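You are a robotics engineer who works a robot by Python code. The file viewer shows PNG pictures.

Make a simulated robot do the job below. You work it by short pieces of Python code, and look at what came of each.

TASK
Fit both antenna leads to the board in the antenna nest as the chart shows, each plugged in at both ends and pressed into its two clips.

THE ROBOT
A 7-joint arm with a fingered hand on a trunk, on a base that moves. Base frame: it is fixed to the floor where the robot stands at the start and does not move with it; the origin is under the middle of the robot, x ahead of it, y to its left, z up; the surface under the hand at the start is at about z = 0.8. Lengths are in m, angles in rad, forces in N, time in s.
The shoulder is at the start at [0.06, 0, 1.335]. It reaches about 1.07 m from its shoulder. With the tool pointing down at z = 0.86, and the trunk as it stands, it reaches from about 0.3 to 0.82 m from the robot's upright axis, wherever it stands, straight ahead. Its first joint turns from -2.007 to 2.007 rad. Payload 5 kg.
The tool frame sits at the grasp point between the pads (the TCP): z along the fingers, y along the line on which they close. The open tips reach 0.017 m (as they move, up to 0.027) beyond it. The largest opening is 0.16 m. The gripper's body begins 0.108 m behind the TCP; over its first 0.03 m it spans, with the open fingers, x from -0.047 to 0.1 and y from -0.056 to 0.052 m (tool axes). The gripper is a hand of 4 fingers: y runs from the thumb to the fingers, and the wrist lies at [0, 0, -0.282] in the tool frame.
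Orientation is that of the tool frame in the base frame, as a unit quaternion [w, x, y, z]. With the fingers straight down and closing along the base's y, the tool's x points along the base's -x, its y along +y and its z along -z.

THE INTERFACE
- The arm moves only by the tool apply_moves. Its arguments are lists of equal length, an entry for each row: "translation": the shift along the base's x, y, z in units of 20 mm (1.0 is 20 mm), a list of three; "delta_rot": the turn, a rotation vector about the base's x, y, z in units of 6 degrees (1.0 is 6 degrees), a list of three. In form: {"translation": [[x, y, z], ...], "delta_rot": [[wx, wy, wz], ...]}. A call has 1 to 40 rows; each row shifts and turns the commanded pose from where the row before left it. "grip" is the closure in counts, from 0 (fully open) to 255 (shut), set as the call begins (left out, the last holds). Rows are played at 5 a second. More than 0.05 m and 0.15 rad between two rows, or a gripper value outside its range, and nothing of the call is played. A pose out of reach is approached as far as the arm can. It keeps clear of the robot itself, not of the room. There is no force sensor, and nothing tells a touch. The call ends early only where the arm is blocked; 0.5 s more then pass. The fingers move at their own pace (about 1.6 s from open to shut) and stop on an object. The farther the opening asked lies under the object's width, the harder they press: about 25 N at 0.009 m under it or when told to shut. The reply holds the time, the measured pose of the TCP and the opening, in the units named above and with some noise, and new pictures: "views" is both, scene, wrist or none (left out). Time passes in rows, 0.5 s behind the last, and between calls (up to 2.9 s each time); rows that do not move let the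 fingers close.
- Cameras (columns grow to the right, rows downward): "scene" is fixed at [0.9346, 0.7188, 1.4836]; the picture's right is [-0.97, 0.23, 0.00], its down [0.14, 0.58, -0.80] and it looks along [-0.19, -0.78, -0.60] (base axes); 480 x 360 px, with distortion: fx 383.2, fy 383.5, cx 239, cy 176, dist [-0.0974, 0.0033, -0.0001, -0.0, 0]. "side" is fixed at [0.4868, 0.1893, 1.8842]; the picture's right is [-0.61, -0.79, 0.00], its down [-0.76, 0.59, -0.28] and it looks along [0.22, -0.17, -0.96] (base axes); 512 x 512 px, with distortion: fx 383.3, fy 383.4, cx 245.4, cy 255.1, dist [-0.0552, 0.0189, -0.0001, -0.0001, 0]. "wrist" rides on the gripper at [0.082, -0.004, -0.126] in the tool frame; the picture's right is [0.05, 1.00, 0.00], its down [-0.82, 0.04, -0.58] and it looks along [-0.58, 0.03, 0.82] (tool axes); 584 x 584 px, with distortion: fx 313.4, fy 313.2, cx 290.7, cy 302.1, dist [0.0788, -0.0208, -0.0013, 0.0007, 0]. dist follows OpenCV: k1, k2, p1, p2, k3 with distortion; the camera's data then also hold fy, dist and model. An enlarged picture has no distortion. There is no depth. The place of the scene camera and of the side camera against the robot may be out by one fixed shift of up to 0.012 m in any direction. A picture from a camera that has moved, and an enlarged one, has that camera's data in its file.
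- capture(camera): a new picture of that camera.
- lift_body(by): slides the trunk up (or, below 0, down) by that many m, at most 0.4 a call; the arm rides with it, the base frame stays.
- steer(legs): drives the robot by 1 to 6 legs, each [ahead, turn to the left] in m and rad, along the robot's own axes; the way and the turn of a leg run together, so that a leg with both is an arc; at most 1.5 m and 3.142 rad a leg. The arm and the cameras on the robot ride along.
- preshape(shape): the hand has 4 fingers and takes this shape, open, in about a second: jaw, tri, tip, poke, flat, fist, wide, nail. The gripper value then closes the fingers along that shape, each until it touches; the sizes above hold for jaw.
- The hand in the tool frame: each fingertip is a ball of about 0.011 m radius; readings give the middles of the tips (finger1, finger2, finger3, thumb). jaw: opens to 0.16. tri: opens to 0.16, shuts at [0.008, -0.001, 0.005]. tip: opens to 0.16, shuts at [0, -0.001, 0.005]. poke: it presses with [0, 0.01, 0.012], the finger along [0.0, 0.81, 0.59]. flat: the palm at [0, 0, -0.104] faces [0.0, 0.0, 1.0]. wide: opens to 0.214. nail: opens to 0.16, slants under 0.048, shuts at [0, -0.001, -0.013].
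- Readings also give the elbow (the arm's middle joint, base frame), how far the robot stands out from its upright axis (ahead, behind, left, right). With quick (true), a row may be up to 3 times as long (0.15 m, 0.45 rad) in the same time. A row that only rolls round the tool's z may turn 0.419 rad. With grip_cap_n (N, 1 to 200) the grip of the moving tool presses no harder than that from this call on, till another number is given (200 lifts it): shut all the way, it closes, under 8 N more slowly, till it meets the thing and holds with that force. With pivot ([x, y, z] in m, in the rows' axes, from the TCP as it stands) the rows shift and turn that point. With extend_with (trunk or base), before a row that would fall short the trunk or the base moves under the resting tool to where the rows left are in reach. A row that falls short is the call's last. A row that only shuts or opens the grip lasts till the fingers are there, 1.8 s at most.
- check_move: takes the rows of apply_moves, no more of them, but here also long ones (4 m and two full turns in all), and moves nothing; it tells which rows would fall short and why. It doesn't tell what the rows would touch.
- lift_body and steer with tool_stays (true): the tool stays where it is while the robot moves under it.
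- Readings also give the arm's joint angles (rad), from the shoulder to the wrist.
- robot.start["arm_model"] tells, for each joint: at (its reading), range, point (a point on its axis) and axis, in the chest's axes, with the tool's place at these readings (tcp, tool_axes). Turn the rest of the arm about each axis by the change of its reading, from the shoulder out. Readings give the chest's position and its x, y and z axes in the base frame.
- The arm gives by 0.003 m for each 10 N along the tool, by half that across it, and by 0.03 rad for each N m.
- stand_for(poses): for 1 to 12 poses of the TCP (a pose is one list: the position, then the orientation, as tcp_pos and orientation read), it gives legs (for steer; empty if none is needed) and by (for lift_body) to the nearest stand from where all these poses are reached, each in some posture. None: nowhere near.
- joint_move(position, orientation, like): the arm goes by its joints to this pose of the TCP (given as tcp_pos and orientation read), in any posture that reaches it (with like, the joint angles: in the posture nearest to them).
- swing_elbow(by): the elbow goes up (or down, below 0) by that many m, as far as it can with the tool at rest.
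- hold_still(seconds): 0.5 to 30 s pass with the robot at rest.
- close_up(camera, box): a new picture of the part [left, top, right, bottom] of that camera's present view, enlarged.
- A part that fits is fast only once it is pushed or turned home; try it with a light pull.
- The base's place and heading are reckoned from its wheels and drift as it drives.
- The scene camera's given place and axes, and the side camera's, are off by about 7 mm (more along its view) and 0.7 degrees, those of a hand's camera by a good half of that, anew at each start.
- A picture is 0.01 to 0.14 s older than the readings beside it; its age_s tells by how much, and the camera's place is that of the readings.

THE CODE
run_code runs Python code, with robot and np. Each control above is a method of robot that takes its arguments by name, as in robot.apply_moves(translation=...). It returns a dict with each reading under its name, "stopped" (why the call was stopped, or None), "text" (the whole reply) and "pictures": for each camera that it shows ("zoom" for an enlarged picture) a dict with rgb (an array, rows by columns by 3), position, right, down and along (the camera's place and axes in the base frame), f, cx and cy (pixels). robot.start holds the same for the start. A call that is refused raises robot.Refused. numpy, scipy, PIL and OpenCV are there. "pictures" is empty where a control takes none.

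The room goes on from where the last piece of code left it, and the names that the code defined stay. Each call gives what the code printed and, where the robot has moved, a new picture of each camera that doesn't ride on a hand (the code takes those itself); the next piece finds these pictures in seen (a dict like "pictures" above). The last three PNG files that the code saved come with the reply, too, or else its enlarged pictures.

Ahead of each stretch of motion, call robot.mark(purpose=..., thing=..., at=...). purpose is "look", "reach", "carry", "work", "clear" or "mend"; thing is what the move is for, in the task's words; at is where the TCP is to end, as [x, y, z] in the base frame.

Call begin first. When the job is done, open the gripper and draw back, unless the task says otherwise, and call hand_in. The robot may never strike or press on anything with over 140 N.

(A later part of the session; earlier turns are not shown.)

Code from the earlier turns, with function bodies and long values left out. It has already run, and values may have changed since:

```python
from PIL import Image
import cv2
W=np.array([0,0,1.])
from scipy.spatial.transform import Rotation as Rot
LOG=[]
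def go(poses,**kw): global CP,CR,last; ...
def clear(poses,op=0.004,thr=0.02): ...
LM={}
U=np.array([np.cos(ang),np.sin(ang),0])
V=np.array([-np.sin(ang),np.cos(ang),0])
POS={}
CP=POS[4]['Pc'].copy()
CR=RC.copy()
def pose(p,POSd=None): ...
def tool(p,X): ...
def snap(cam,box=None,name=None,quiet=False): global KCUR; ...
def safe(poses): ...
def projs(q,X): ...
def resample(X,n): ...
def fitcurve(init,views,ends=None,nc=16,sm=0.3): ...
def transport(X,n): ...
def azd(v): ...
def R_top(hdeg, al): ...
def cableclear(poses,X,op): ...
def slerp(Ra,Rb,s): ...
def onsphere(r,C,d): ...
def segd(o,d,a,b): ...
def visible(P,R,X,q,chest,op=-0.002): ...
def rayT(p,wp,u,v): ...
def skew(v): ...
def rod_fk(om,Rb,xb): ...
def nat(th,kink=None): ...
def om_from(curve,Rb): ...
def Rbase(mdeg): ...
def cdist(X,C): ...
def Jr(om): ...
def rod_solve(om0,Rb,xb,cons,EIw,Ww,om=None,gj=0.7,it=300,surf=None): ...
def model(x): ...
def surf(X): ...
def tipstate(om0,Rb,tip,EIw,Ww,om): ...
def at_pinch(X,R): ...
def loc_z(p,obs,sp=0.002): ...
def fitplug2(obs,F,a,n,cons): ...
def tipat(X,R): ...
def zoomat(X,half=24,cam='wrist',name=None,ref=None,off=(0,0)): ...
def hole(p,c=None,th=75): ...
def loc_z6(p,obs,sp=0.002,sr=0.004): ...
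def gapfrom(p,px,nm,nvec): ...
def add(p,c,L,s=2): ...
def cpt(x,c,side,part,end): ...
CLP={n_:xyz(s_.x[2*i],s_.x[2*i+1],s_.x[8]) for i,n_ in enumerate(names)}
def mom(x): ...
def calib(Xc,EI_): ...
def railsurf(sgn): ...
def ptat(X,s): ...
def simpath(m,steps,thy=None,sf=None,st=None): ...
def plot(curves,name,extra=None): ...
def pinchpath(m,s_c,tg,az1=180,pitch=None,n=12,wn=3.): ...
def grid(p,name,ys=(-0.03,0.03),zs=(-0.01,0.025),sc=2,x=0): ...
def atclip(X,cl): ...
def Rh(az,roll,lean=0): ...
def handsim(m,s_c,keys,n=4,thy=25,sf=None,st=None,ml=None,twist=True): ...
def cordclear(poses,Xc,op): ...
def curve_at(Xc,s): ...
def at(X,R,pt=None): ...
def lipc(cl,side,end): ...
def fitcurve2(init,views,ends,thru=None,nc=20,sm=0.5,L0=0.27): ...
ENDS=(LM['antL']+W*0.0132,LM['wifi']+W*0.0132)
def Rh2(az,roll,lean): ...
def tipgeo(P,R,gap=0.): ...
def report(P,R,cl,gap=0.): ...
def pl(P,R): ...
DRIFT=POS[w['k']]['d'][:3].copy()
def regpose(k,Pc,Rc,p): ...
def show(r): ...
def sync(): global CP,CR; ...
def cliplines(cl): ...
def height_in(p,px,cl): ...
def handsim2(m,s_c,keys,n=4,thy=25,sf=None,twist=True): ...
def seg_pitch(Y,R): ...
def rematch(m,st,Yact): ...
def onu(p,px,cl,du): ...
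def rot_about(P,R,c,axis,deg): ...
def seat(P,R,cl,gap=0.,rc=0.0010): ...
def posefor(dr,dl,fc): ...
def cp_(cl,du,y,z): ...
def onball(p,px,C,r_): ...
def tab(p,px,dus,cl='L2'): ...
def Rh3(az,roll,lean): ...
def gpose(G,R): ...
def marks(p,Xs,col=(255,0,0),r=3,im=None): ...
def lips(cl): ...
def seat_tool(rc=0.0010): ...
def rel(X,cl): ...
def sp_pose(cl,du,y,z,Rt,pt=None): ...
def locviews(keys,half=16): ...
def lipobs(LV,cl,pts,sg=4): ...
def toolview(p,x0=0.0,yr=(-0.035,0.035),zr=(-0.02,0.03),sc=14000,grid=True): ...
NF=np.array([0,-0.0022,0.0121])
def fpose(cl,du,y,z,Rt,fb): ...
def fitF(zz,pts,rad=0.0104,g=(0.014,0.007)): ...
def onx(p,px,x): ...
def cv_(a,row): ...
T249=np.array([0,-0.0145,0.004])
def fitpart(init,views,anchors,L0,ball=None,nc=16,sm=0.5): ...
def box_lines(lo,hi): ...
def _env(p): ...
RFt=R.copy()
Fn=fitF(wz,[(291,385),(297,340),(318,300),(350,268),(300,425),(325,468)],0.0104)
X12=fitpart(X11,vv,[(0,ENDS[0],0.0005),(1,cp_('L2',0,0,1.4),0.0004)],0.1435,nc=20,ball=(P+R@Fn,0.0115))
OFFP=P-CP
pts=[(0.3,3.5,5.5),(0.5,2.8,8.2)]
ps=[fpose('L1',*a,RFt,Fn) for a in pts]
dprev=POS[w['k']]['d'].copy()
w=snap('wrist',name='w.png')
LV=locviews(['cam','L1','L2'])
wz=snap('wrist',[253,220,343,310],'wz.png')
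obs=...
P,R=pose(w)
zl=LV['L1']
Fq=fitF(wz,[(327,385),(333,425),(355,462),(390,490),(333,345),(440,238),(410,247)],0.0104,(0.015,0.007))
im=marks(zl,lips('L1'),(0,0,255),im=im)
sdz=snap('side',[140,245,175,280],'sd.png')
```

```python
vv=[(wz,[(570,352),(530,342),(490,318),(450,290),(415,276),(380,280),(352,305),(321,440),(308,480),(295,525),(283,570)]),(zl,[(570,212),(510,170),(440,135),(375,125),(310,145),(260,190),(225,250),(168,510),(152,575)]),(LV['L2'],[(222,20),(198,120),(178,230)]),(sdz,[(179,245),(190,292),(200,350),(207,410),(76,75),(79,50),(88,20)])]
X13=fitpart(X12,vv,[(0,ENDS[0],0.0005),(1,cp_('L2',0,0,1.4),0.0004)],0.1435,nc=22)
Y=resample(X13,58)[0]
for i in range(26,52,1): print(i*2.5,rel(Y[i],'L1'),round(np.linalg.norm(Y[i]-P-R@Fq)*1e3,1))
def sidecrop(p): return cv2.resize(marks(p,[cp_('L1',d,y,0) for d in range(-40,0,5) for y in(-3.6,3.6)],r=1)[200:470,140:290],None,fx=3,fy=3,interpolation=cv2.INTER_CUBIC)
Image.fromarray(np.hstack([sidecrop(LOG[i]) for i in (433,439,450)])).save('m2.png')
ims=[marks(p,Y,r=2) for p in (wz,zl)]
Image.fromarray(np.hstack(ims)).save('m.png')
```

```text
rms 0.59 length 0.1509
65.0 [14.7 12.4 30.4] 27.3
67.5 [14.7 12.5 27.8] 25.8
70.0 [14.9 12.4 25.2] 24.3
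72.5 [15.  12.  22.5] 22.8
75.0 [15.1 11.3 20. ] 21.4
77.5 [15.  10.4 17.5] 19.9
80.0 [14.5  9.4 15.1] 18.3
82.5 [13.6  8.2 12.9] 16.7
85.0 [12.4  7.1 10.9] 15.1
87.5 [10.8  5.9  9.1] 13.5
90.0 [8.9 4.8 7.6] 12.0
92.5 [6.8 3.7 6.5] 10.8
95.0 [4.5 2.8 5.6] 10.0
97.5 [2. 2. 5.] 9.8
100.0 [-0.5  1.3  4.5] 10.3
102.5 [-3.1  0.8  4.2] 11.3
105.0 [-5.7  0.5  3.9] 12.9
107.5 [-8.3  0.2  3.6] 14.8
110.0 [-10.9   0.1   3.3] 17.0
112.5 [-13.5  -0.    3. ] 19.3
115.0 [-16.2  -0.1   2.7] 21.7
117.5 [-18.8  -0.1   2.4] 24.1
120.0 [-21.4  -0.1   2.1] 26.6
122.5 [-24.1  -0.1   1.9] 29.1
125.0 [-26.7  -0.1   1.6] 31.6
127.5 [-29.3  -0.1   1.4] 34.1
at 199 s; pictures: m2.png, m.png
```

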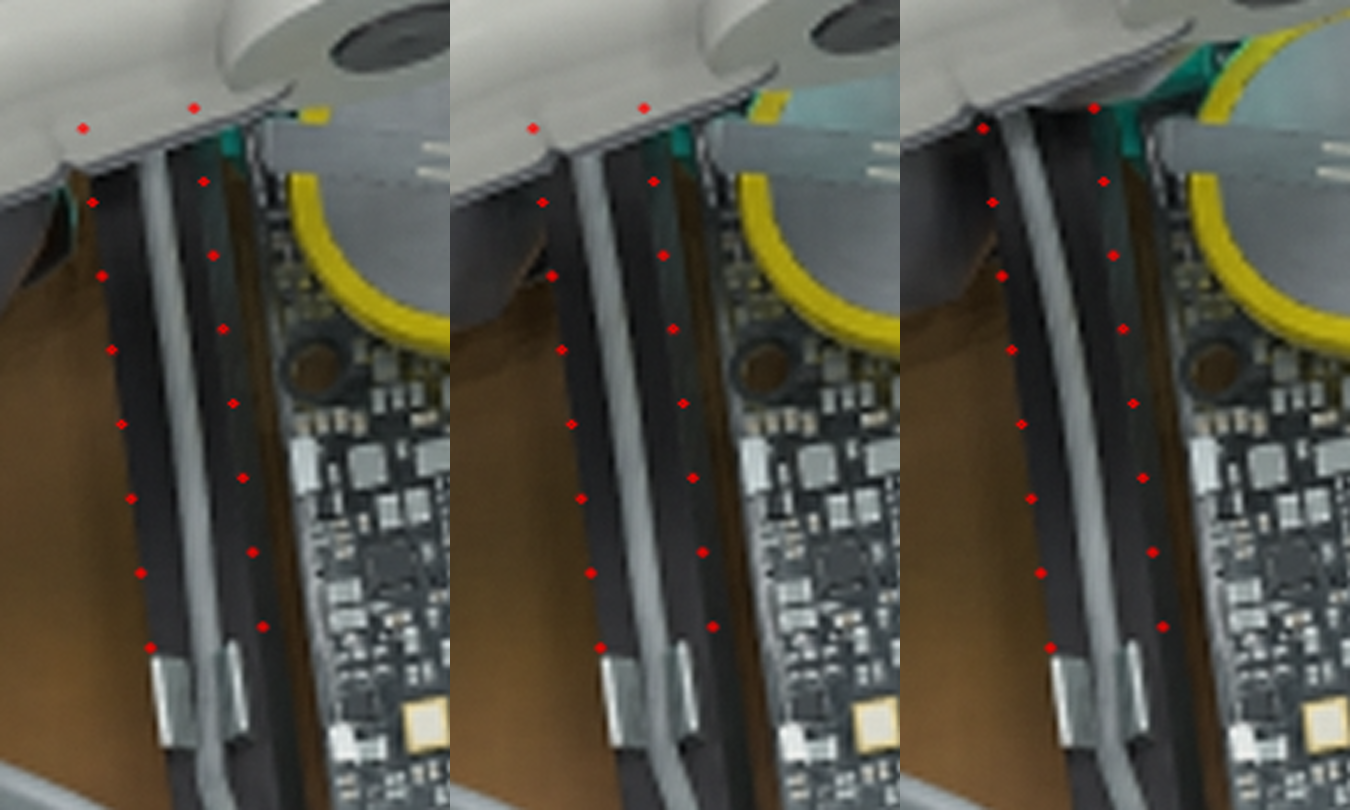

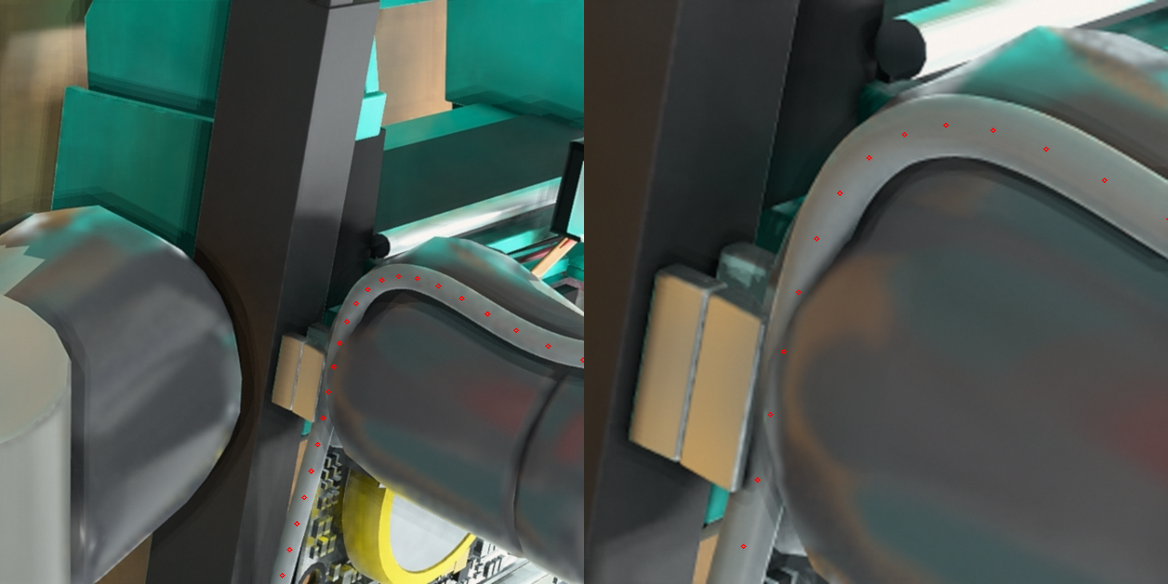

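```python
pts=[(0.5,-1.5,14),(-1.5,-1,20),(-6,3.5,27)]
ps=[fpose('L1',*a,RFt,Fn) for a in pts]
robot.mark(purpose='mend',thing='grey lead, far left clip',at=list(ps[-1][0]-DRIFT))
r=go(ps,grip_cap_n=200)
w=snap('wrist',name='w.png');POS[w['k']]['d']=np.r_[CP+OFFP-POS[w['k']]['P'],POS[78]['d'][3:]]
LV=locviews(['cam','L1','L2']);wz=snap('wrist',[243,210,353,320],'wz.png');sdz=snap('side',[140,245,175,280],'sd.png')
```

```text
t 200.2 stopped None uv [0.0754 0.0509 0.8672] err mm [-0.9  0.   0.6] deg [ 0.06  0.05 -0.01]
 open 0.0018 tips [[0.0301, 0.124, -0.0152], [-0.0003, 0.0001, 0.002], [-0.0305, 0.1239, -0.0149], [-0.0003, -0.0172, 0.005]] q [-0.728, 1.452, -0.478, 1.243, -0.508, 1.358, 2.054] elbow [-0.18  0.14  1.34]
pose 82 reading-chain [-0.9  0.   0.6] cam-chain [-1.4  1.2 -0.1] [ 0.06  0.05 -0.01]
w.png wrist id 451 f 313.4 c 290.7 302.1
wz.png wrist id 455 f 1668.3 c 253.6 487.7
sd.png side id 456 f 5557.5 c 1534.6 148.4
at 200 s; pictures: scene, side, m.png, wz.png, sd.png
```

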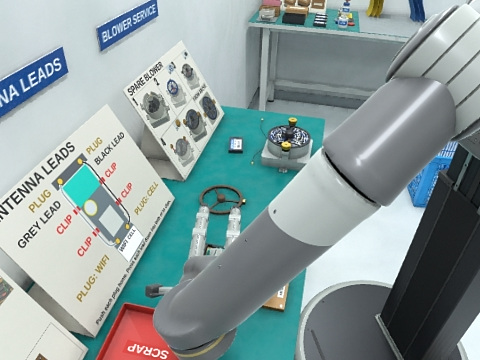

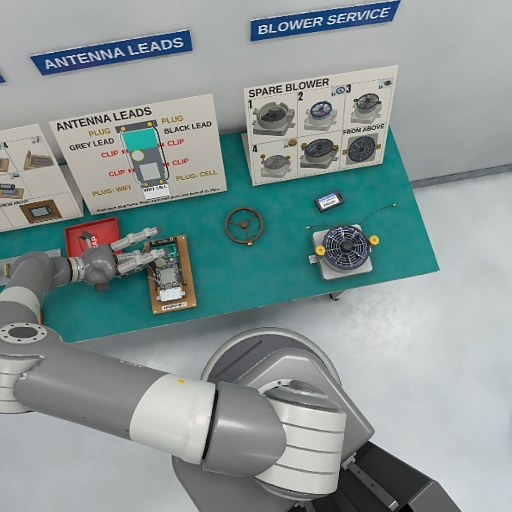

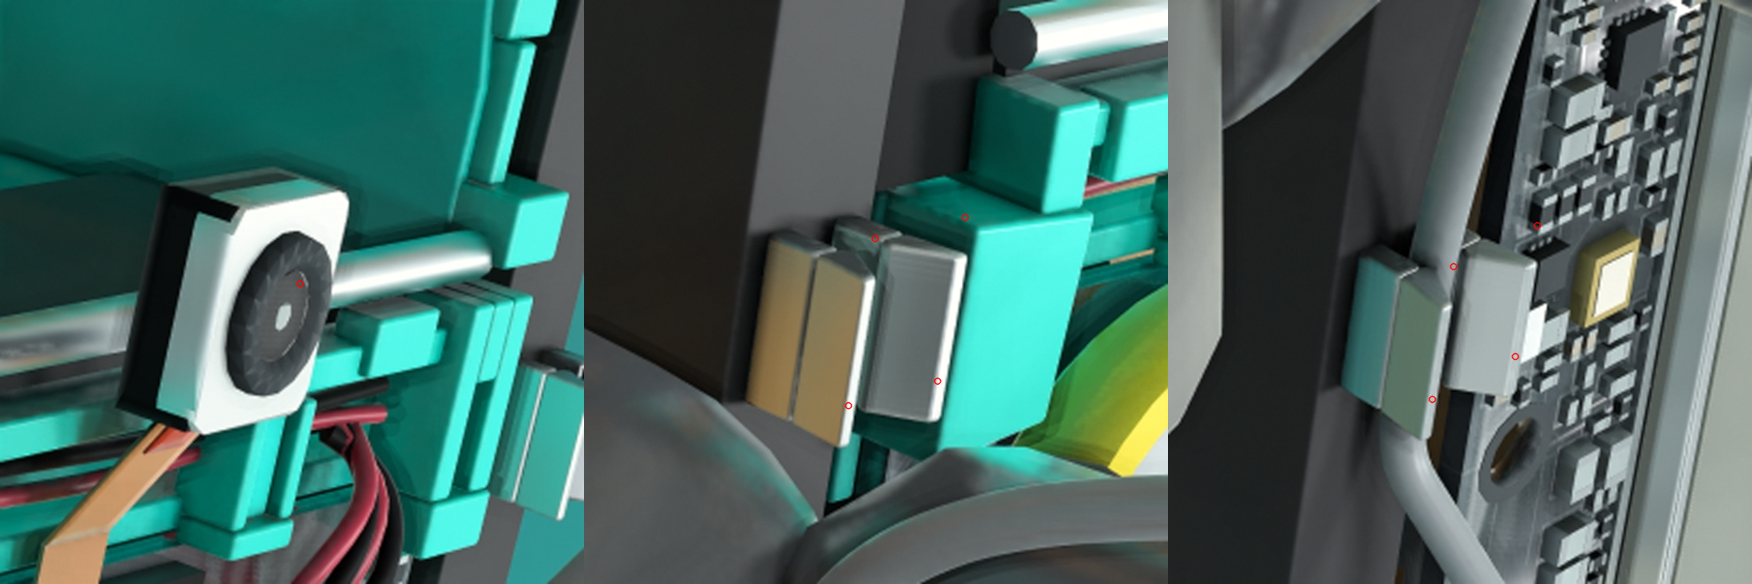

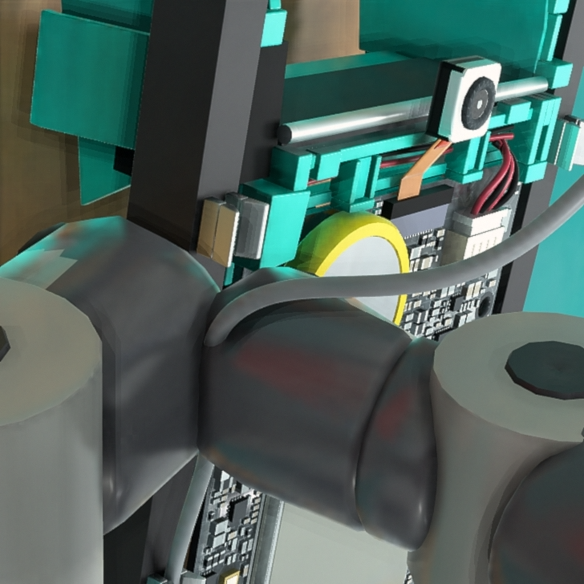

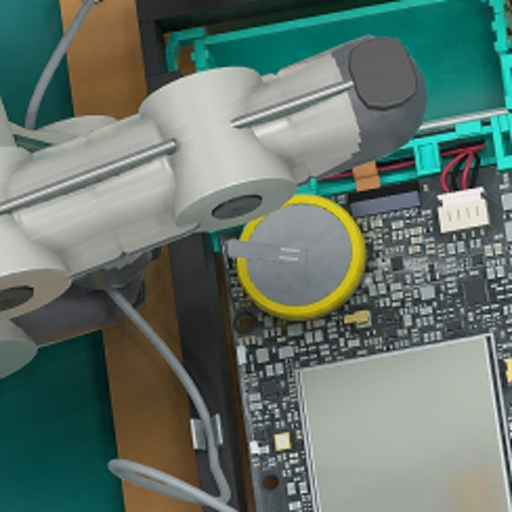

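```python
obs=[(LM['cam'],(283,317),LV['cam'],4)]
obs+=lipobs(LV,'L1',{(1,1):(870,279),(1,-1):(845,443),(-1,1):(961,256),(-1,-1):(934,418)},3)
obs+=lipobs(LV,'L2',{(1,1):(1447,306),(1,-1):(1427,437),(-1,1):(1531,266),(-1,-1):(1510,395)},3)
loc_z6(w,obs,sp=0.004,sr=0.005)
P,R=pose(w);print('off',np.round([(P-CP-OFFP)@a*1e3 for a in (U,V,W)],2),np.degrees(Rot.from_matrix(R@CR.T).as_rotvec()).round(2))
PIN=np.array([0,-0.0075,0.0035]);print('pinch',rel(P+R@PIN,'L1'))
vv=[(wz,[(570,205),(530,240),(480,268),(420,281),(350,286),(290,289),(250,299),(222,320),(212,340),(204,480),(190,525),(178,565)]),(LV['L2'],[(335,20),(298,120),(272,230),(235,450)]),(sdz,[(118,297),(150,330),(185,378),(205,420),(35,115),(50,65),(80,15)])]
init=[ENDS[0],cp_('L1',46,-9,35),cp_('L1',36,-1,46),cp_('L1',22,9,45),cp_('L1',9,17,34),cp_('L1',-1,18,20),cp_('L1',-12,16,11),cp_('L1',-28,6,4),cp_('L2',0,0,1.4)]
X14=fitpart(init,vv,[(0,ENDS[0],0.0005),(1,cp_('L2',0,0,1.4),0.0004)],0.1435,nc=20)
Y=resample(X14,29)[0]
for i in range(10,29,1): print(i*5,rel(Y[i],'L1'),(tool(w,Y[i])*1e3).round(1))
Image.fromarray(np.hstack([marks(wz,Y,r=2),cv2.resize(marks(sdz,Y,r=1),(584,584))])).save('m.png')
```

```text
loc [ 1.44  0.87 -0.95 -9.72  1.36  4.16] [ 2.   0.4 -0.  -0.4 -0.6  0.6 -0.5 -0.1 -0.7  0.5  0.4 -0.2  0.   0.4  0.2 -0.8 -0.1 -0.2]
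off [ 1.02 -0.58 -0.64] [-0.53  0.11  0.23]
pinch [-7.5 17.2 12.9]
rms 0.75 length 0.138
50 [18.7 12.2 44.5] [25.  23.1 -8.8]
55 [15.1 14.9 42.4] [ 21.9  19.4 -10.1]
60 [12.1 17.4 39.4] [ 19.4  15.2 -10.5]
65 [ 9.9 19.3 35.5] [17.5 10.7 -9.9]
70 [ 8.1 20.7 31.1] [16.   6.3 -8.4]
75 [ 6.5 21.3 26.5] [14.5  2.1 -6.2]
80 [ 4.2 21.1 22.1] [12.3 -1.5 -3.7]
85 [ 1.2 20.3 18.3] [ 9.1 -4.2 -1.1]
90 [-2.6 18.8 15.5] [ 5.2 -5.9  1.2]
95 [-6.7 17.  13.6] [ 0.7 -6.7  3.3]
100 [-11.   14.9  12.4] [-3.8 -6.9  5.1]
105 [-15.2  12.6  11.4] [-8.4 -6.7  6.9]
110 [-19.4  10.2  10.3] [-12.9  -6.5   8.8]
115 [-23.5   7.8   8.9] [-17.4  -6.5  10.9]
120 [-27.6   5.6   7.2] [-21.8  -7.   13.1]
125 [-31.7   3.7   5.4] [-26.2  -7.7  15.1]
130 [-36.    2.1   3.7] [-30.8  -8.5  16.8]
135 [-40.6   0.7   2.3] [-35.5  -9.2  18.1]
140 [-45.3  -0.1   1.4] [-40.3 -10.   18.7]
at 200 s; pictures: m.png
```

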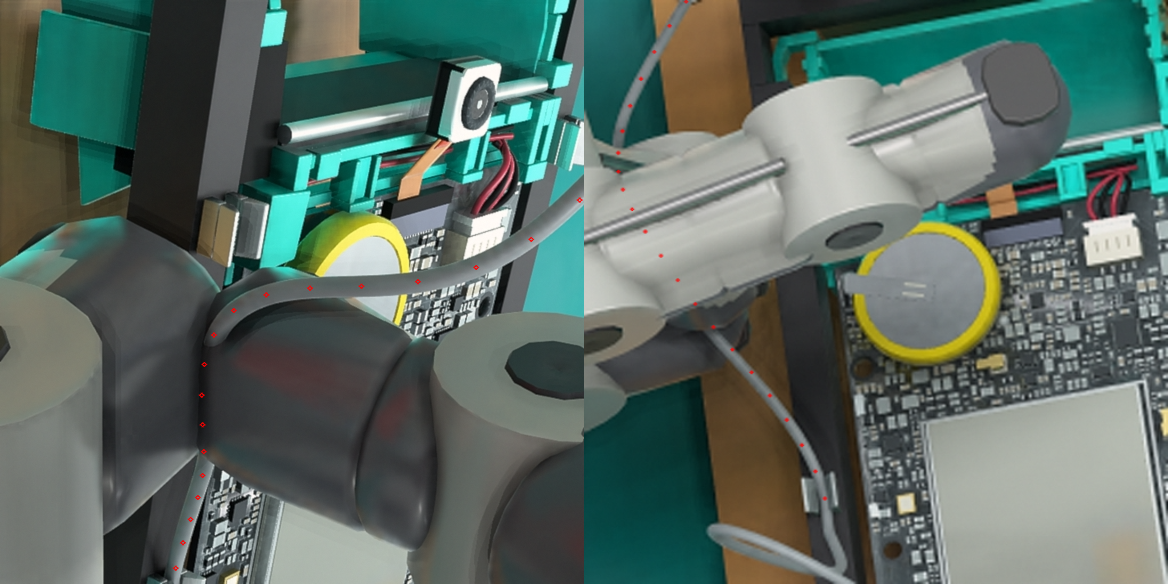

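```python
P,R=pose(w);OFFP=P-CP;OFFR=R@CR.T
RG=Rh3(3,32,0);a0=rel(P+R@PIN,'L1');a1=np.array([-8,0,22.5])
p1=[sp_pose('L1',*(a0+(a1-a0)*np.array([s,s,1-(1-s)**2])),slerp(R,RG,s),PIN) for s in (0.25,0.5,0.75,1.0)]
TBs=np.array([0,-0.0095,0.0040]);FB=np.array([0,0.009,0.0067]);TB=np.array([0,-0.0095,0.0045]);SP=seat_tool()
print('seat point at release',rel(p1[-1][0]+OFFP+RG@SP,'L1'),'open thumb',rel(p1[-1][0]+OFFP+RG@np.array([0,-0.0176,0.004]),'L1'),'open finger',rel(p1[-1][0]+OFFP+RG@np.array([0,0.0155,0.0065]),'L1'))
p2=[p1[-1]]+[sp_pose('L1',*a,RG) for a in [(-9,-5,24),(-11,0,29)]]
p3=[sp_pose('L1',*a,RG) for a in [(-10.5,2,28),(-10,4,27),(-9.5,5,26)]]
safe(p1+p2+p3);clear([(p+OFFP,r_) for p,r_ in p1],0.001,0.004)
```

```text
seat point at release [ -7.4 -11.7  17.8] open thumb [-8.4  8.3 16.7] open finger [ -6.9 -21.1  32.1]
rows 10 net turn 20.6
clear {('nails', 'frame'): (0.0017, 2)}
at 200 s; pictures: scene, side
```

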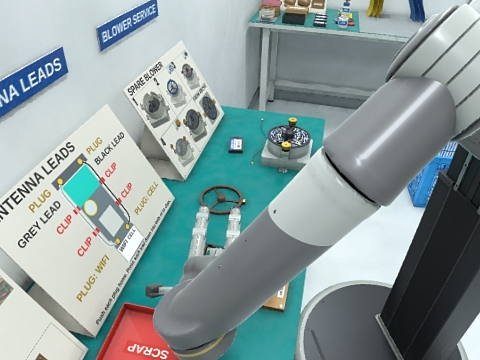

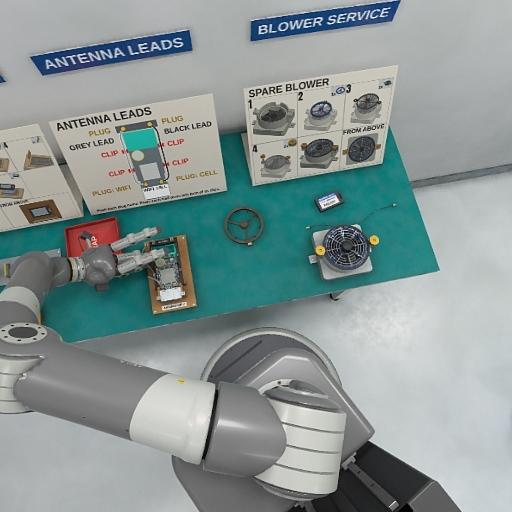

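```python
a1=np.array([-9,0,23.])
p1=[sp_pose('L1',*(a0+(a1-a0)*np.array([s,s,1-(1-s)**2])),slerp(R,RG,s),PIN) for s in (0.25,0.5,0.75,1.0)]
p2=[sp_pose('L1',*a,RG) for a in [(-8.6,-9,18.3),(-9,-2,18.5),(-10,5,20.5),(-11,8,27)]]
robot.mark(purpose='mend',thing='grey lead, far left clip',at=list(p2[-1][0]-DRIFT))
r=go(p1,grip_cap_n=8);r=go(p2,grip=240)
w=snap('wrist',name='w.png');POS[w['k']]['d']=np.r_[CP+OFFP-POS[w['k']]['P'],POS[65]['d'][3:]]
LV=locviews(['cam','L1','L2','R1','antR','R2']);wz=snap('wrist',[230,170,390,330],'wz.png');sdz=snap('side',[140,245,175,280],'sd.png')
```

```text
t 201.6 stopped None uv [0.0736 0.0315 0.8745] err mm [-0.9  0.4 -1.1] deg [-0.13 -0.01  0.32]
 open 0.0027 tips [[0.0301, 0.1253, -0.0146], [0.0, 0.0117, 0.0063], [-0.0305, 0.1239, -0.0149], [-0.0001, -0.0142, 0.0041]] q [-0.579, 1.201, -0.389, 1.555, -0.286, 0.948, 2.11] elbow [-0.14  0.1   1.44]
t 202.9 stopped None uv [0.072  0.0517 0.8841] err mm [ 0.2  0.3 -0.2] deg [-0.13 -0.01  0.32]
 open 0.0093 tips [[0.0301, 0.1253, -0.0146], [-0.0003, 0.0152, 0.0055], [-0.0305, 0.1239, -0.0149], [0.0002, -0.0175, 0.0038]] q [-0.6, 1.199, -0.389, 1.517, -0.293, 1.004, 2.103] elbow [-0.15  0.11  1.44]
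pose 83 reading-chain [ 0.2  0.3 -0.2] cam-chain [-1.4  2.1 -0.5] [-0.13 -0.01  0.32]
w.png wrist id 457 f 313.4 c 290.7 302.1
wz.png wrist id 464 f 1151.6 c 222.2 479.9
sd.png side id 465 f 5557.5 c 1534.6 148.4
at 203 s; pictures: scene, side, m.png, wz.png, sd.png
```

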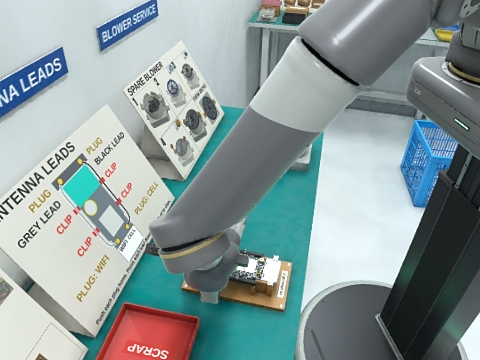

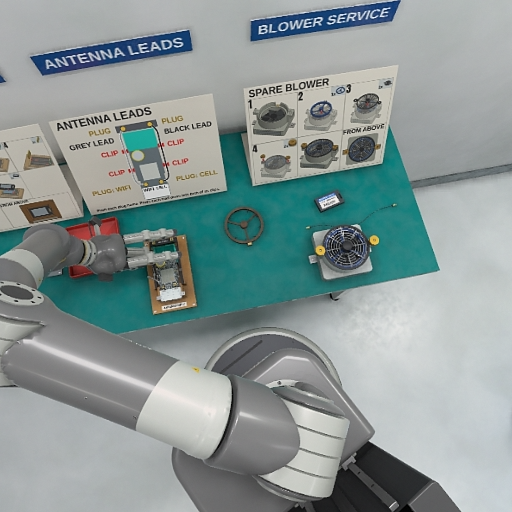

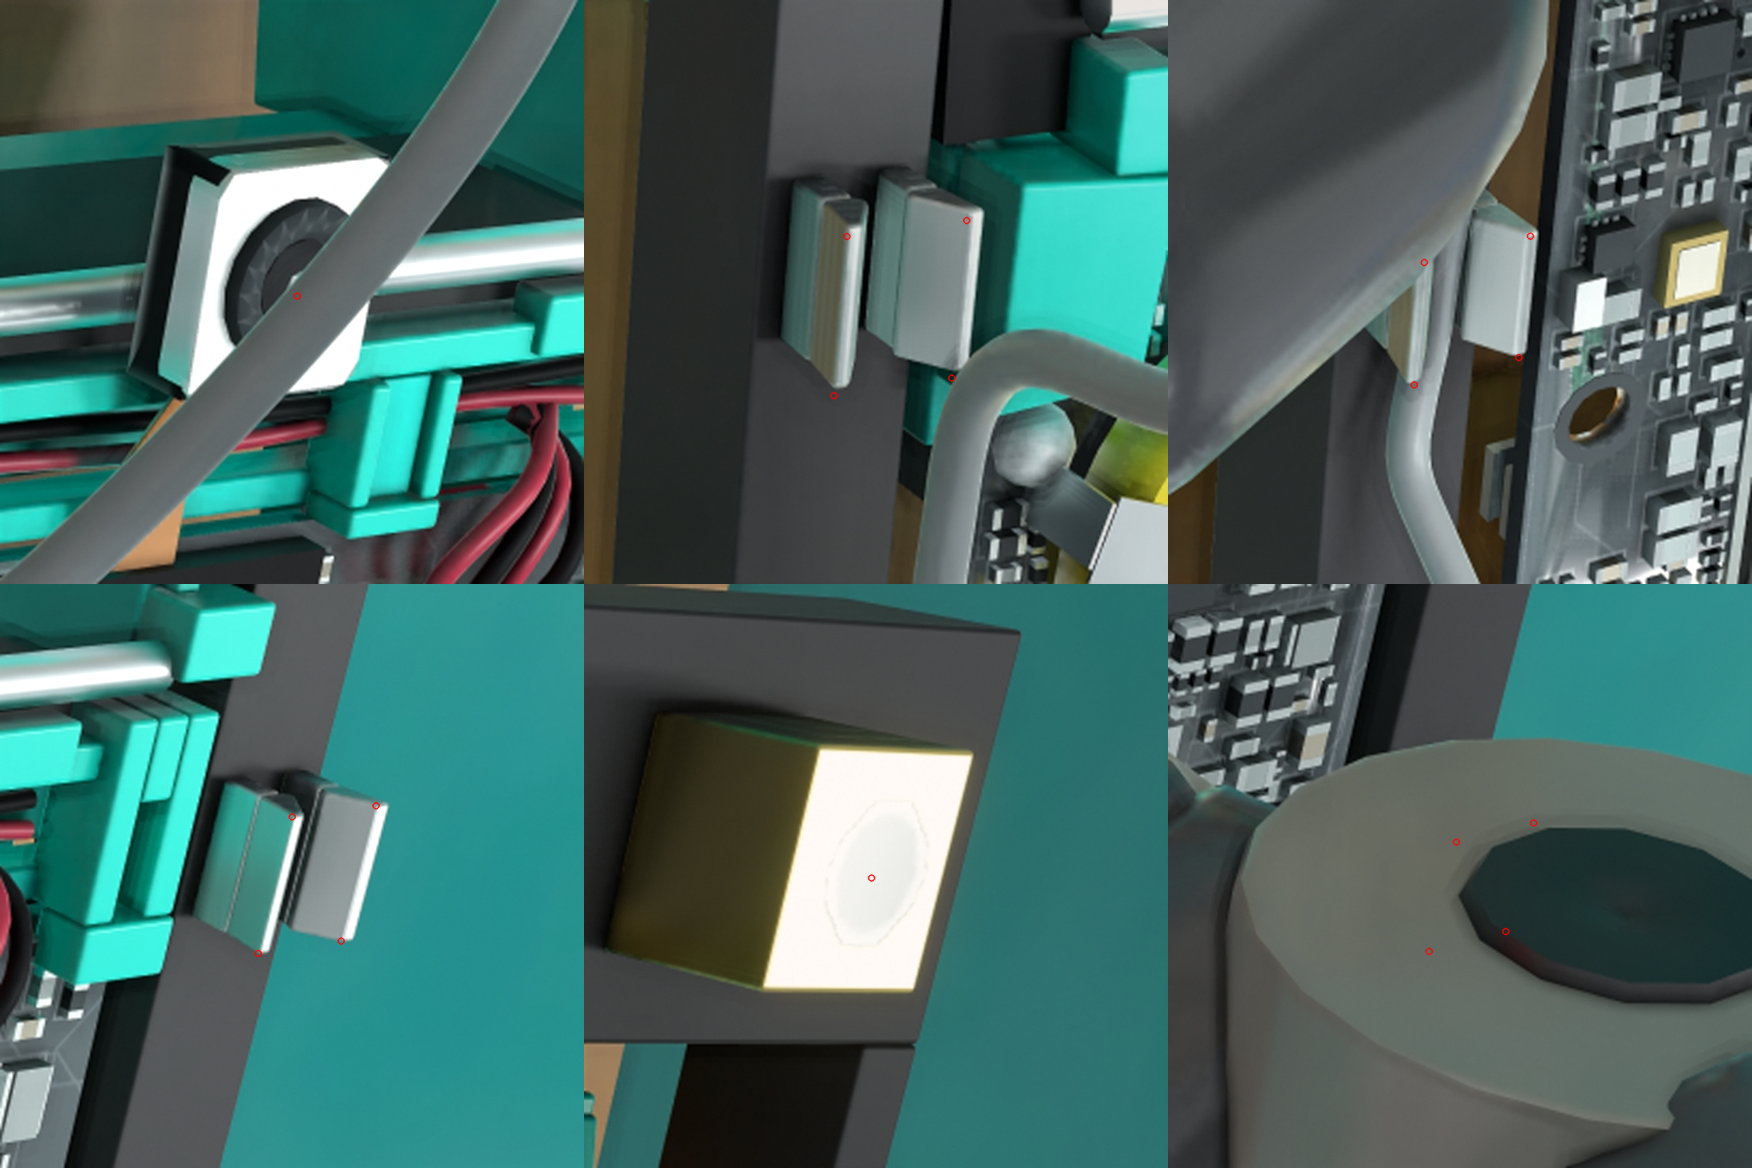

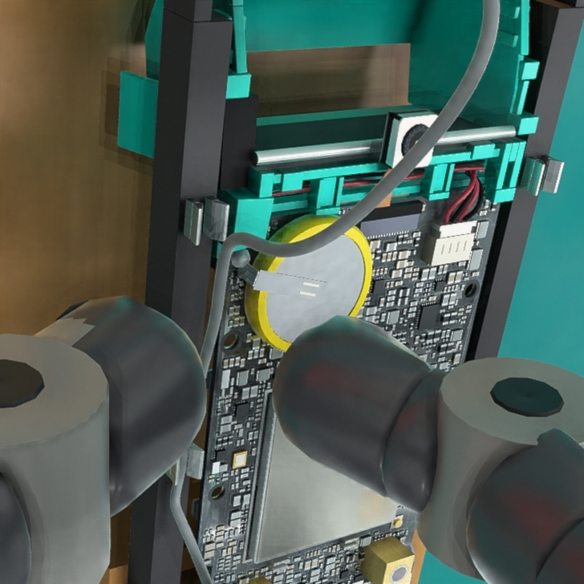

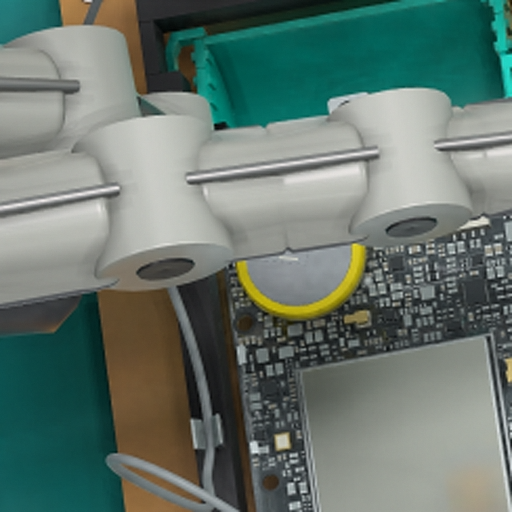

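```python
obs=[(LM['antR'],(877-584,872-584),LV['antR'],4)]
obs+=lipobs(LV,'L1',{(1,1):(855,227),(1,-1):(841,383),(-1,1):(976,211),(-1,-1):(960,366)},3)
obs+=lipobs(LV,'L2',{(1,-1):(1415,379),(-1,1):(1532,233),(-1,-1):(1521,353)},3)
obs+=lipobs(LV,'R1',{(1,1):(297,816),(1,-1):(264,950),(-1,1):(382,805),(-1,-1):(347,938)})
loc_z6(w,obs,sp=0.004,sr=0.005)
P,R=pose(w);print('off',np.round([(P-CP-OFFP)@a*1e3 for a in (U,V,W)],2),np.degrees(Rot.from_matrix(R@CR.T).as_rotvec()).round(2))
zl=LV['L1']
vv=[(wz,[(489,15),(480,60),(455,108),(420,150),(380,194),(340,227),(305,246),(275,249),(250,241),(220,285),(213,335),(207,365)]),(zl,[(570,398),(510,374),(455,357),(410,370),(385,410),(372,470),(364,560)]),(LV['cam'],[(530,20),(440,160),(340,290),(220,420),(80,555)]),(LV['L2'],[(268,300),(258,380)]),(sdz,[(178,295),(193,335),(204,380),(209,412),(93,15)])]
init=[ENDS[0],cp_('L1',46,-9,35),cp_('L1',36,-2,46),cp_('L1',22,7,45),cp_('L1',11,12,34),cp_('L1',4,9,19),cp_('L1',-8,5,10),cp_('L1',-25,1.5,4),cp_('L2',0,0,1.4)]
X15=fitpart(init,vv,[(0,ENDS[0],0.0005),(1,cp_('L2',0,0,1.4),0.0004)],0.139,nc=20)
Y=resample(X15,29)[0]
for i in range(10,29,1): print(i*5,rel(Y[i],'L1'),(tool(w,Y[i])*1e3).round(1))
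Image.fromarray(np.hstack([marks(wz,Y,r=2),marks(zl,Y,r=2),cv2.resize(marks(sdz,Y,r=1),(584,584))])).save('m.png')
```

```text
loc [ 0.79  0.99 -1.01 -2.79 -4.54  4.02] [ 1.1  0.2 -0.1 -0.5 -0.   0.8 -0.5 -0.3 -0.4  0.8  0.4  0.2  0.4 -0.8  0.  -0.1  0.1 -0.5 -0.3  0.2 -0.3 -0.4 -0.4  0.3]
off [-0.56  0.12 -0.31] [-0.22 -0.27  0.35]
rms 0.37 length 0.1402
50 [21.3  5.4 48.1] [32.6 15.1 -2.1]
55 [17.4  7.6 45.9] [28.9 11.9 -1.5]
60 [13.9  9.2 42.7] [25.5  8.7  0.3]
65 [11.2  9.9 38.6] [22.8  5.8  3.3]
70 [ 9.4  9.9 33.9] [21.   3.3  7.2]
75 [ 8.1  9.3 29.1] [19.6  1.3 11.6]
80 [ 6.7  8.2 24.5] [18.1 -0.3 16.1]
85 [ 4.5  6.7 20.2] [15.9 -1.4 20.5]
90 [ 1.4  5.1 16.6] [12.7 -2.1 24.3]
95 [-2.4  3.6 13.8] [ 8.8 -2.4 27.3]
100 [-6.8  2.4 11.8] [ 4.3 -2.6 29.5]
105 [-11.5   1.5  10.2] [-0.4 -2.9 31.2]
110 [-16.3   0.9   8.8] [-5.2 -3.3 32.5]
115 [-21.1   0.4   7.5] [-10.1  -3.8  33.7]
120 [-25.9  -0.    6.2] [-14.9  -4.3  35. ]
125 [-30.7  -0.3   4.8] [-19.7  -5.   36.2]
130 [-35.4  -0.5   3.2] [-24.4  -6.   37.5]
135 [-40.2  -0.4   1.7] [-29.2  -7.   38.5]
140 [-45.2  -0.1   1.4] [-34.2  -7.6  38.5]
at 203 s; pictures: m.png
```

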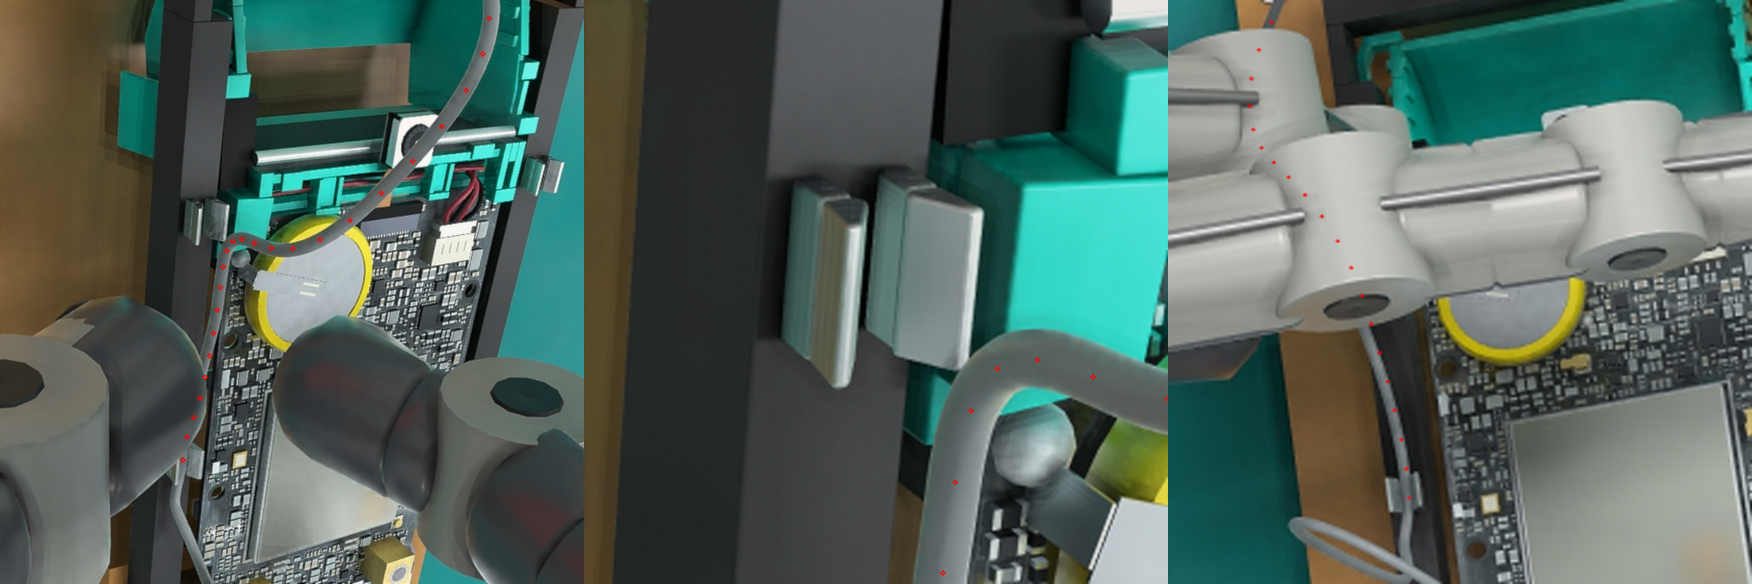

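```python
P,R=pose(w);OFFP=P-CP;OFFR=R@CR.T;RG=R.copy()
Yc=resample(X15,281)[0];Xe=Yc[184];Pe=Xe-R@np.array([0.005,0.0001,0.0118]);s_e=rel(Pe+R@SP,'L1');s_0=rel(P+R@SP,'L1');print(s_0,s_e)
dirn=rel(CLP['L1']+R@np.array([0.63,-0.09,0.77])*0.001,'L1')
pre=s_e-3.5*dirn
pts=[s_0+(pre-s_0)*s for s in(0.2,0.45,0.72,1.0)]+[s_e]+[s_e+(np.array([-3.8,0,8.8])-s_e)*s for s in(0.35,0.7,1.0)]
print(np.round(pts,1))
ps=[sp_pose('L1',*a,RG) for a in pts]
robot.mark(purpose='work',thing='grey lead, far left clip',at=list(ps[-1][0]-DRIFT))
r=go(ps,grip=255)
dprev=POS[w['k']]['d'].copy()
w=snap('wrist',name='w.png');POS[w['k']]['d']=np.r_[CP+OFFP-POS[w['k']]['P'],dprev[3:]]
LV=locviews(['cam','L1','L2','R1','antR','R2']);wz=snap('wrist',[243,200,353,310],'wz.png');sdz=snap('side',[140,245,175,280],'sd.png')
```

```text
[-11.5   8.2  26.6] [-5.   3.4 13.7]
[[-10.6   7.4  24.5]
 [ -9.5   6.5  21.9]
 [ -8.3   5.5  19.1]
 [ -7.1   4.4  16.2]
 [ -5.    3.4  13.7]
 [ -4.6   2.2  12. ]
 [ -4.2   1.   10.3]
 [ -3.8   0.    8.8]]
t 204.9 stopped None uv [0.0805 0.0432 0.8665] err mm [ 0.8 -0.2  0. ] deg [-0.13 -0.01  0.32]
 open 0.0004 tips [[0.0299, 0.0988, 0.0029], [-0.0002, 0.0087, 0.0061], [-0.0298, 0.1, 0.0029], [-0.0003, -0.0096, 0.0034]] q [-0.579, 1.239, -0.387, 1.489, -0.284, 0.983, 2.101] elbow [-0.14  0.11  1.42]
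pose 84 reading-chain [ 0.8 -0.2  0. ] cam-chain [-1.5  2.5 -0.9] [-0.13 -0.01  0.32]
w.png wrist id 466 f 313.4 c 290.7 302.1
wz.png wrist id 473 f 1668.3 c 253.6 540.3
sd.png side id 474 f 5557.5 c 1534.6 148.4
at 205 s; pictures: scene, side, m.png, wz.png, sd.png
```

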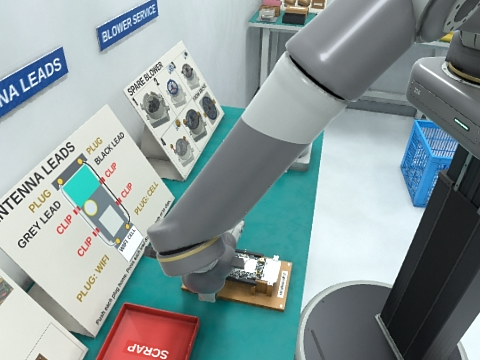

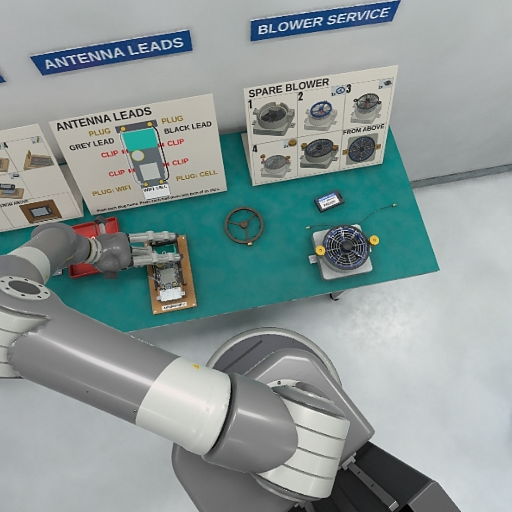

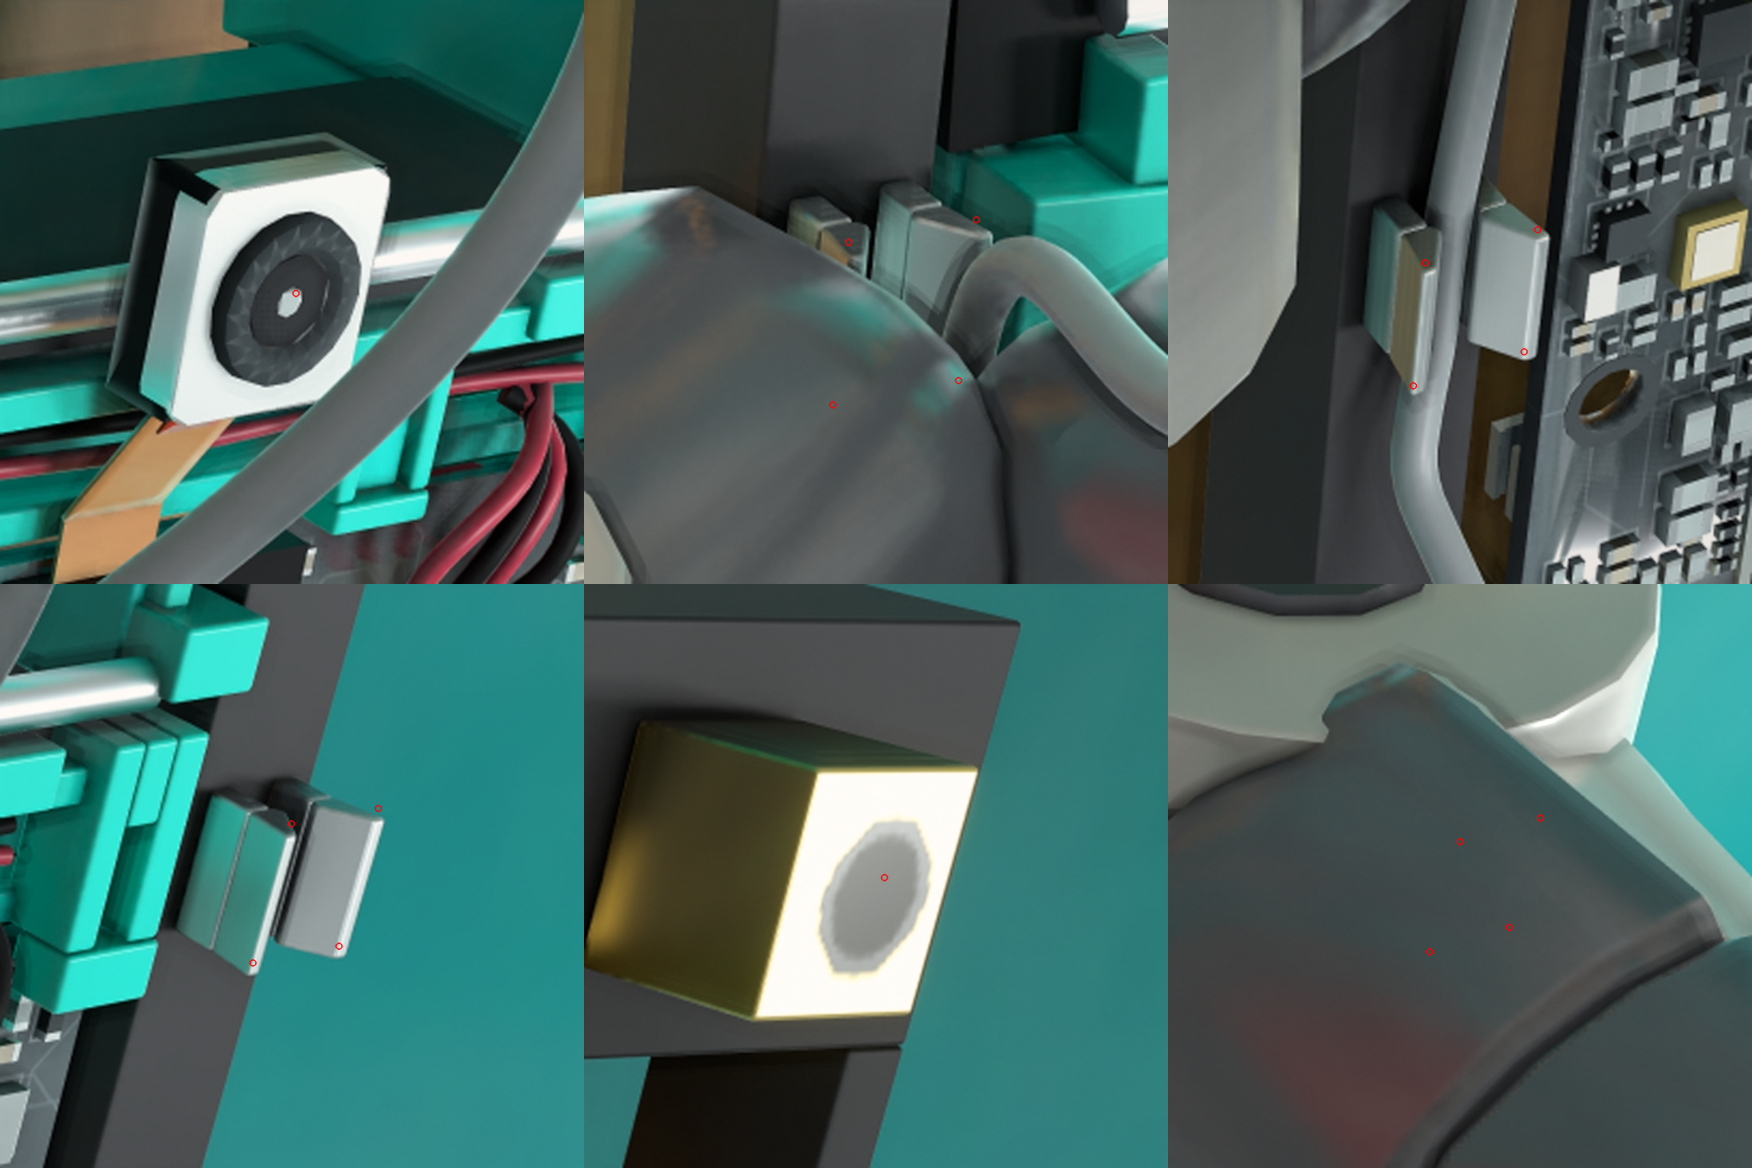

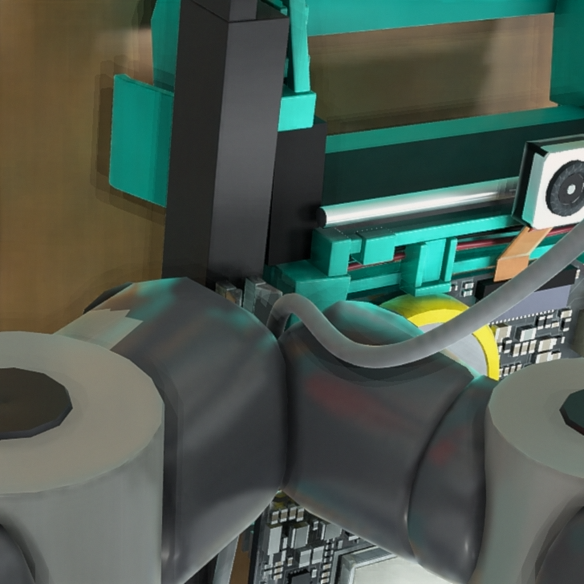

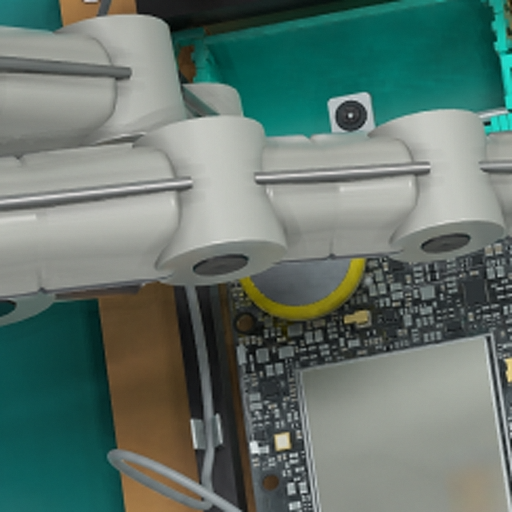

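```python
obs=[(LM['cam'],(289,302),LV['cam'],4),(LM['antR'],(876-584,897-584),LV['antR'],4)]
obs+=lipobs(LV,'L1',{(-1,1):(986,231)},3)
obs+=lipobs(LV,'L2',{(1,1):(1429,270),(1,-1):(1416,390),(-1,1):(1543,235),(-1,-1):(1529,355)},3)
obs+=lipobs(LV,'R1',{(1,1):(291,836),(1,-1):(252,972),(-1,1):(378,821),(-1,-1):(339,954)})
loc_z6(w,obs,sp=0.004,sr=0.005)
P,R=pose(w);print('off',np.round([(P-CP-OFFP)@a*1e3 for a in (U,V,W)],2),np.degrees(Rot.from_matrix(R@CR.T).as_rotvec()).round(2));print('seat',rel(P+R@SP,'L1'));report(P,R,'L1')
zl=LV['L1']
vv=[(wz,[(572,250),(530,282),(480,317),(430,343),(385,356),(345,349),(230,550),(222,575)]),(zl,[(570,378),(520,328),(480,283),(445,265),(410,278),(390,320)]),(LV['cam'],[(560,150),(470,290),(360,420),(230,530)]),(LV['L2'],[(322,20),(300,120),(280,230)]),(sdz,[(193,295),(199,335),(205,380),(209,412),(104,6)])]
X16=fitpart(X15,vv,[(0,ENDS[0],0.0005),(1,cp_('L2',0,0,1.4),0.0004)],0.14,nc=20,ball=(P+R@FB,0.0114))
Y=resample(X16,57)[0]
for i in range(30,50,1): print(i*2.5,rel(Y[i],'L1'),(tool(w,Y[i])*1e3).round(1),round(np.linalg.norm(Y[i]-P-R@FB)*1e3,1),round(np.linalg.norm(Y[i]-P-R@TB)*1e3,1))
Image.fromarray(np.hstack([marks(wz,Y,r=2),marks(zl,Y,r=2),cv2.resize(marks(sdz,Y[::2],r=1),(584,584))])).save('m.png')
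```

```text
loc [ 1.55  1.15 -0.58 -2.2  -4.9   3.52] [ 1.7  1.   1.  -0.2 -1.8  0.1  0.5 -0.8  0.9 -0.  -0.2 -0.1 -0.   0.3 -0.4 -0.4 -0.2  0.2 -0.5 -0.5 -0.5  0.5]
off [0.7 0.5 0.4] [-0.17 -0.3   0.35]
seat [-3.1  0.5  9.2]
 thumb-rail 3.3 thumb-clip 1.0 finger-rail 9.5 finger-clip 5.1 | finger ctr [-2.9 -3.5 19.9] nail [-8.6 -8.7  9. ] thumbnail [-9.4  7.7 -2.5]
rms 0.42 length 0.141
75.0 [11.2  7.6 23. ] [14.8  1.8 -1.3] 18.3 19.5
77.5 [10.6  6.7 20.7] [14.   1.3  1. ] 17.0 18.1
80.0 [ 9.7  5.9 18.5] [13.1  0.9  3.3] 15.7 16.7
82.5 [ 8.5  5.  16.5] [11.8  0.5  5.5] 14.6 15.5
85.0 [ 7.   4.1 14.7] [10.3  0.2  7.4] 13.5 14.5
87.5 [ 5.3  3.3 13. ] [ 8.5 -0.   9.2] 12.6 13.6
90.0 [ 3.3  2.5 11.6] [ 6.5 -0.2 10.8] 12.0 13.0
92.5 [ 1.2  1.8 10.4] [ 4.4 -0.3 12.1] 11.6 12.7
95.0 [-1.   1.1  9.4] [ 2.2 -0.3 13.3] 11.6 12.8
97.5 [-3.2  0.6  8.5] [-0.2 -0.4 14.2] 12.1 13.3
100.0 [-5.6  0.1  7.7] [-2.5 -0.6 15.1] 13.0 14.1
102.5 [-8.  -0.3  7. ] [-4.9 -0.7 15.8] 14.2 15.1
105.0 [-10.4  -0.5   6.4] [-7.4 -0.9 16.4] 15.7 16.4
107.5 [-12.8  -0.7   5.8] [-9.8 -1.1 16.9] 17.4 17.9
110.0 [-15.3  -0.9   5.3] [-12.3  -1.4  17.4] 19.3 19.5
112.5 [-17.8  -0.9   4.8] [-14.7  -1.8  17.7] 21.3 21.3
115.0 [-20.2  -0.9   4.3] [-17.2  -2.1  18.1] 23.4 23.1
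117.5 [-22.7  -0.9   3.8] [-19.7  -2.5  18.4] 25.6 25.1
120.0 [-25.2  -0.8   3.4] [-22.2  -2.9  18.6] 27.8 27.1
122.5 [-27.7  -0.8   3. ] [-24.6  -3.3  18.9] 30.1 29.2
at 205 s; pictures: m.png
```

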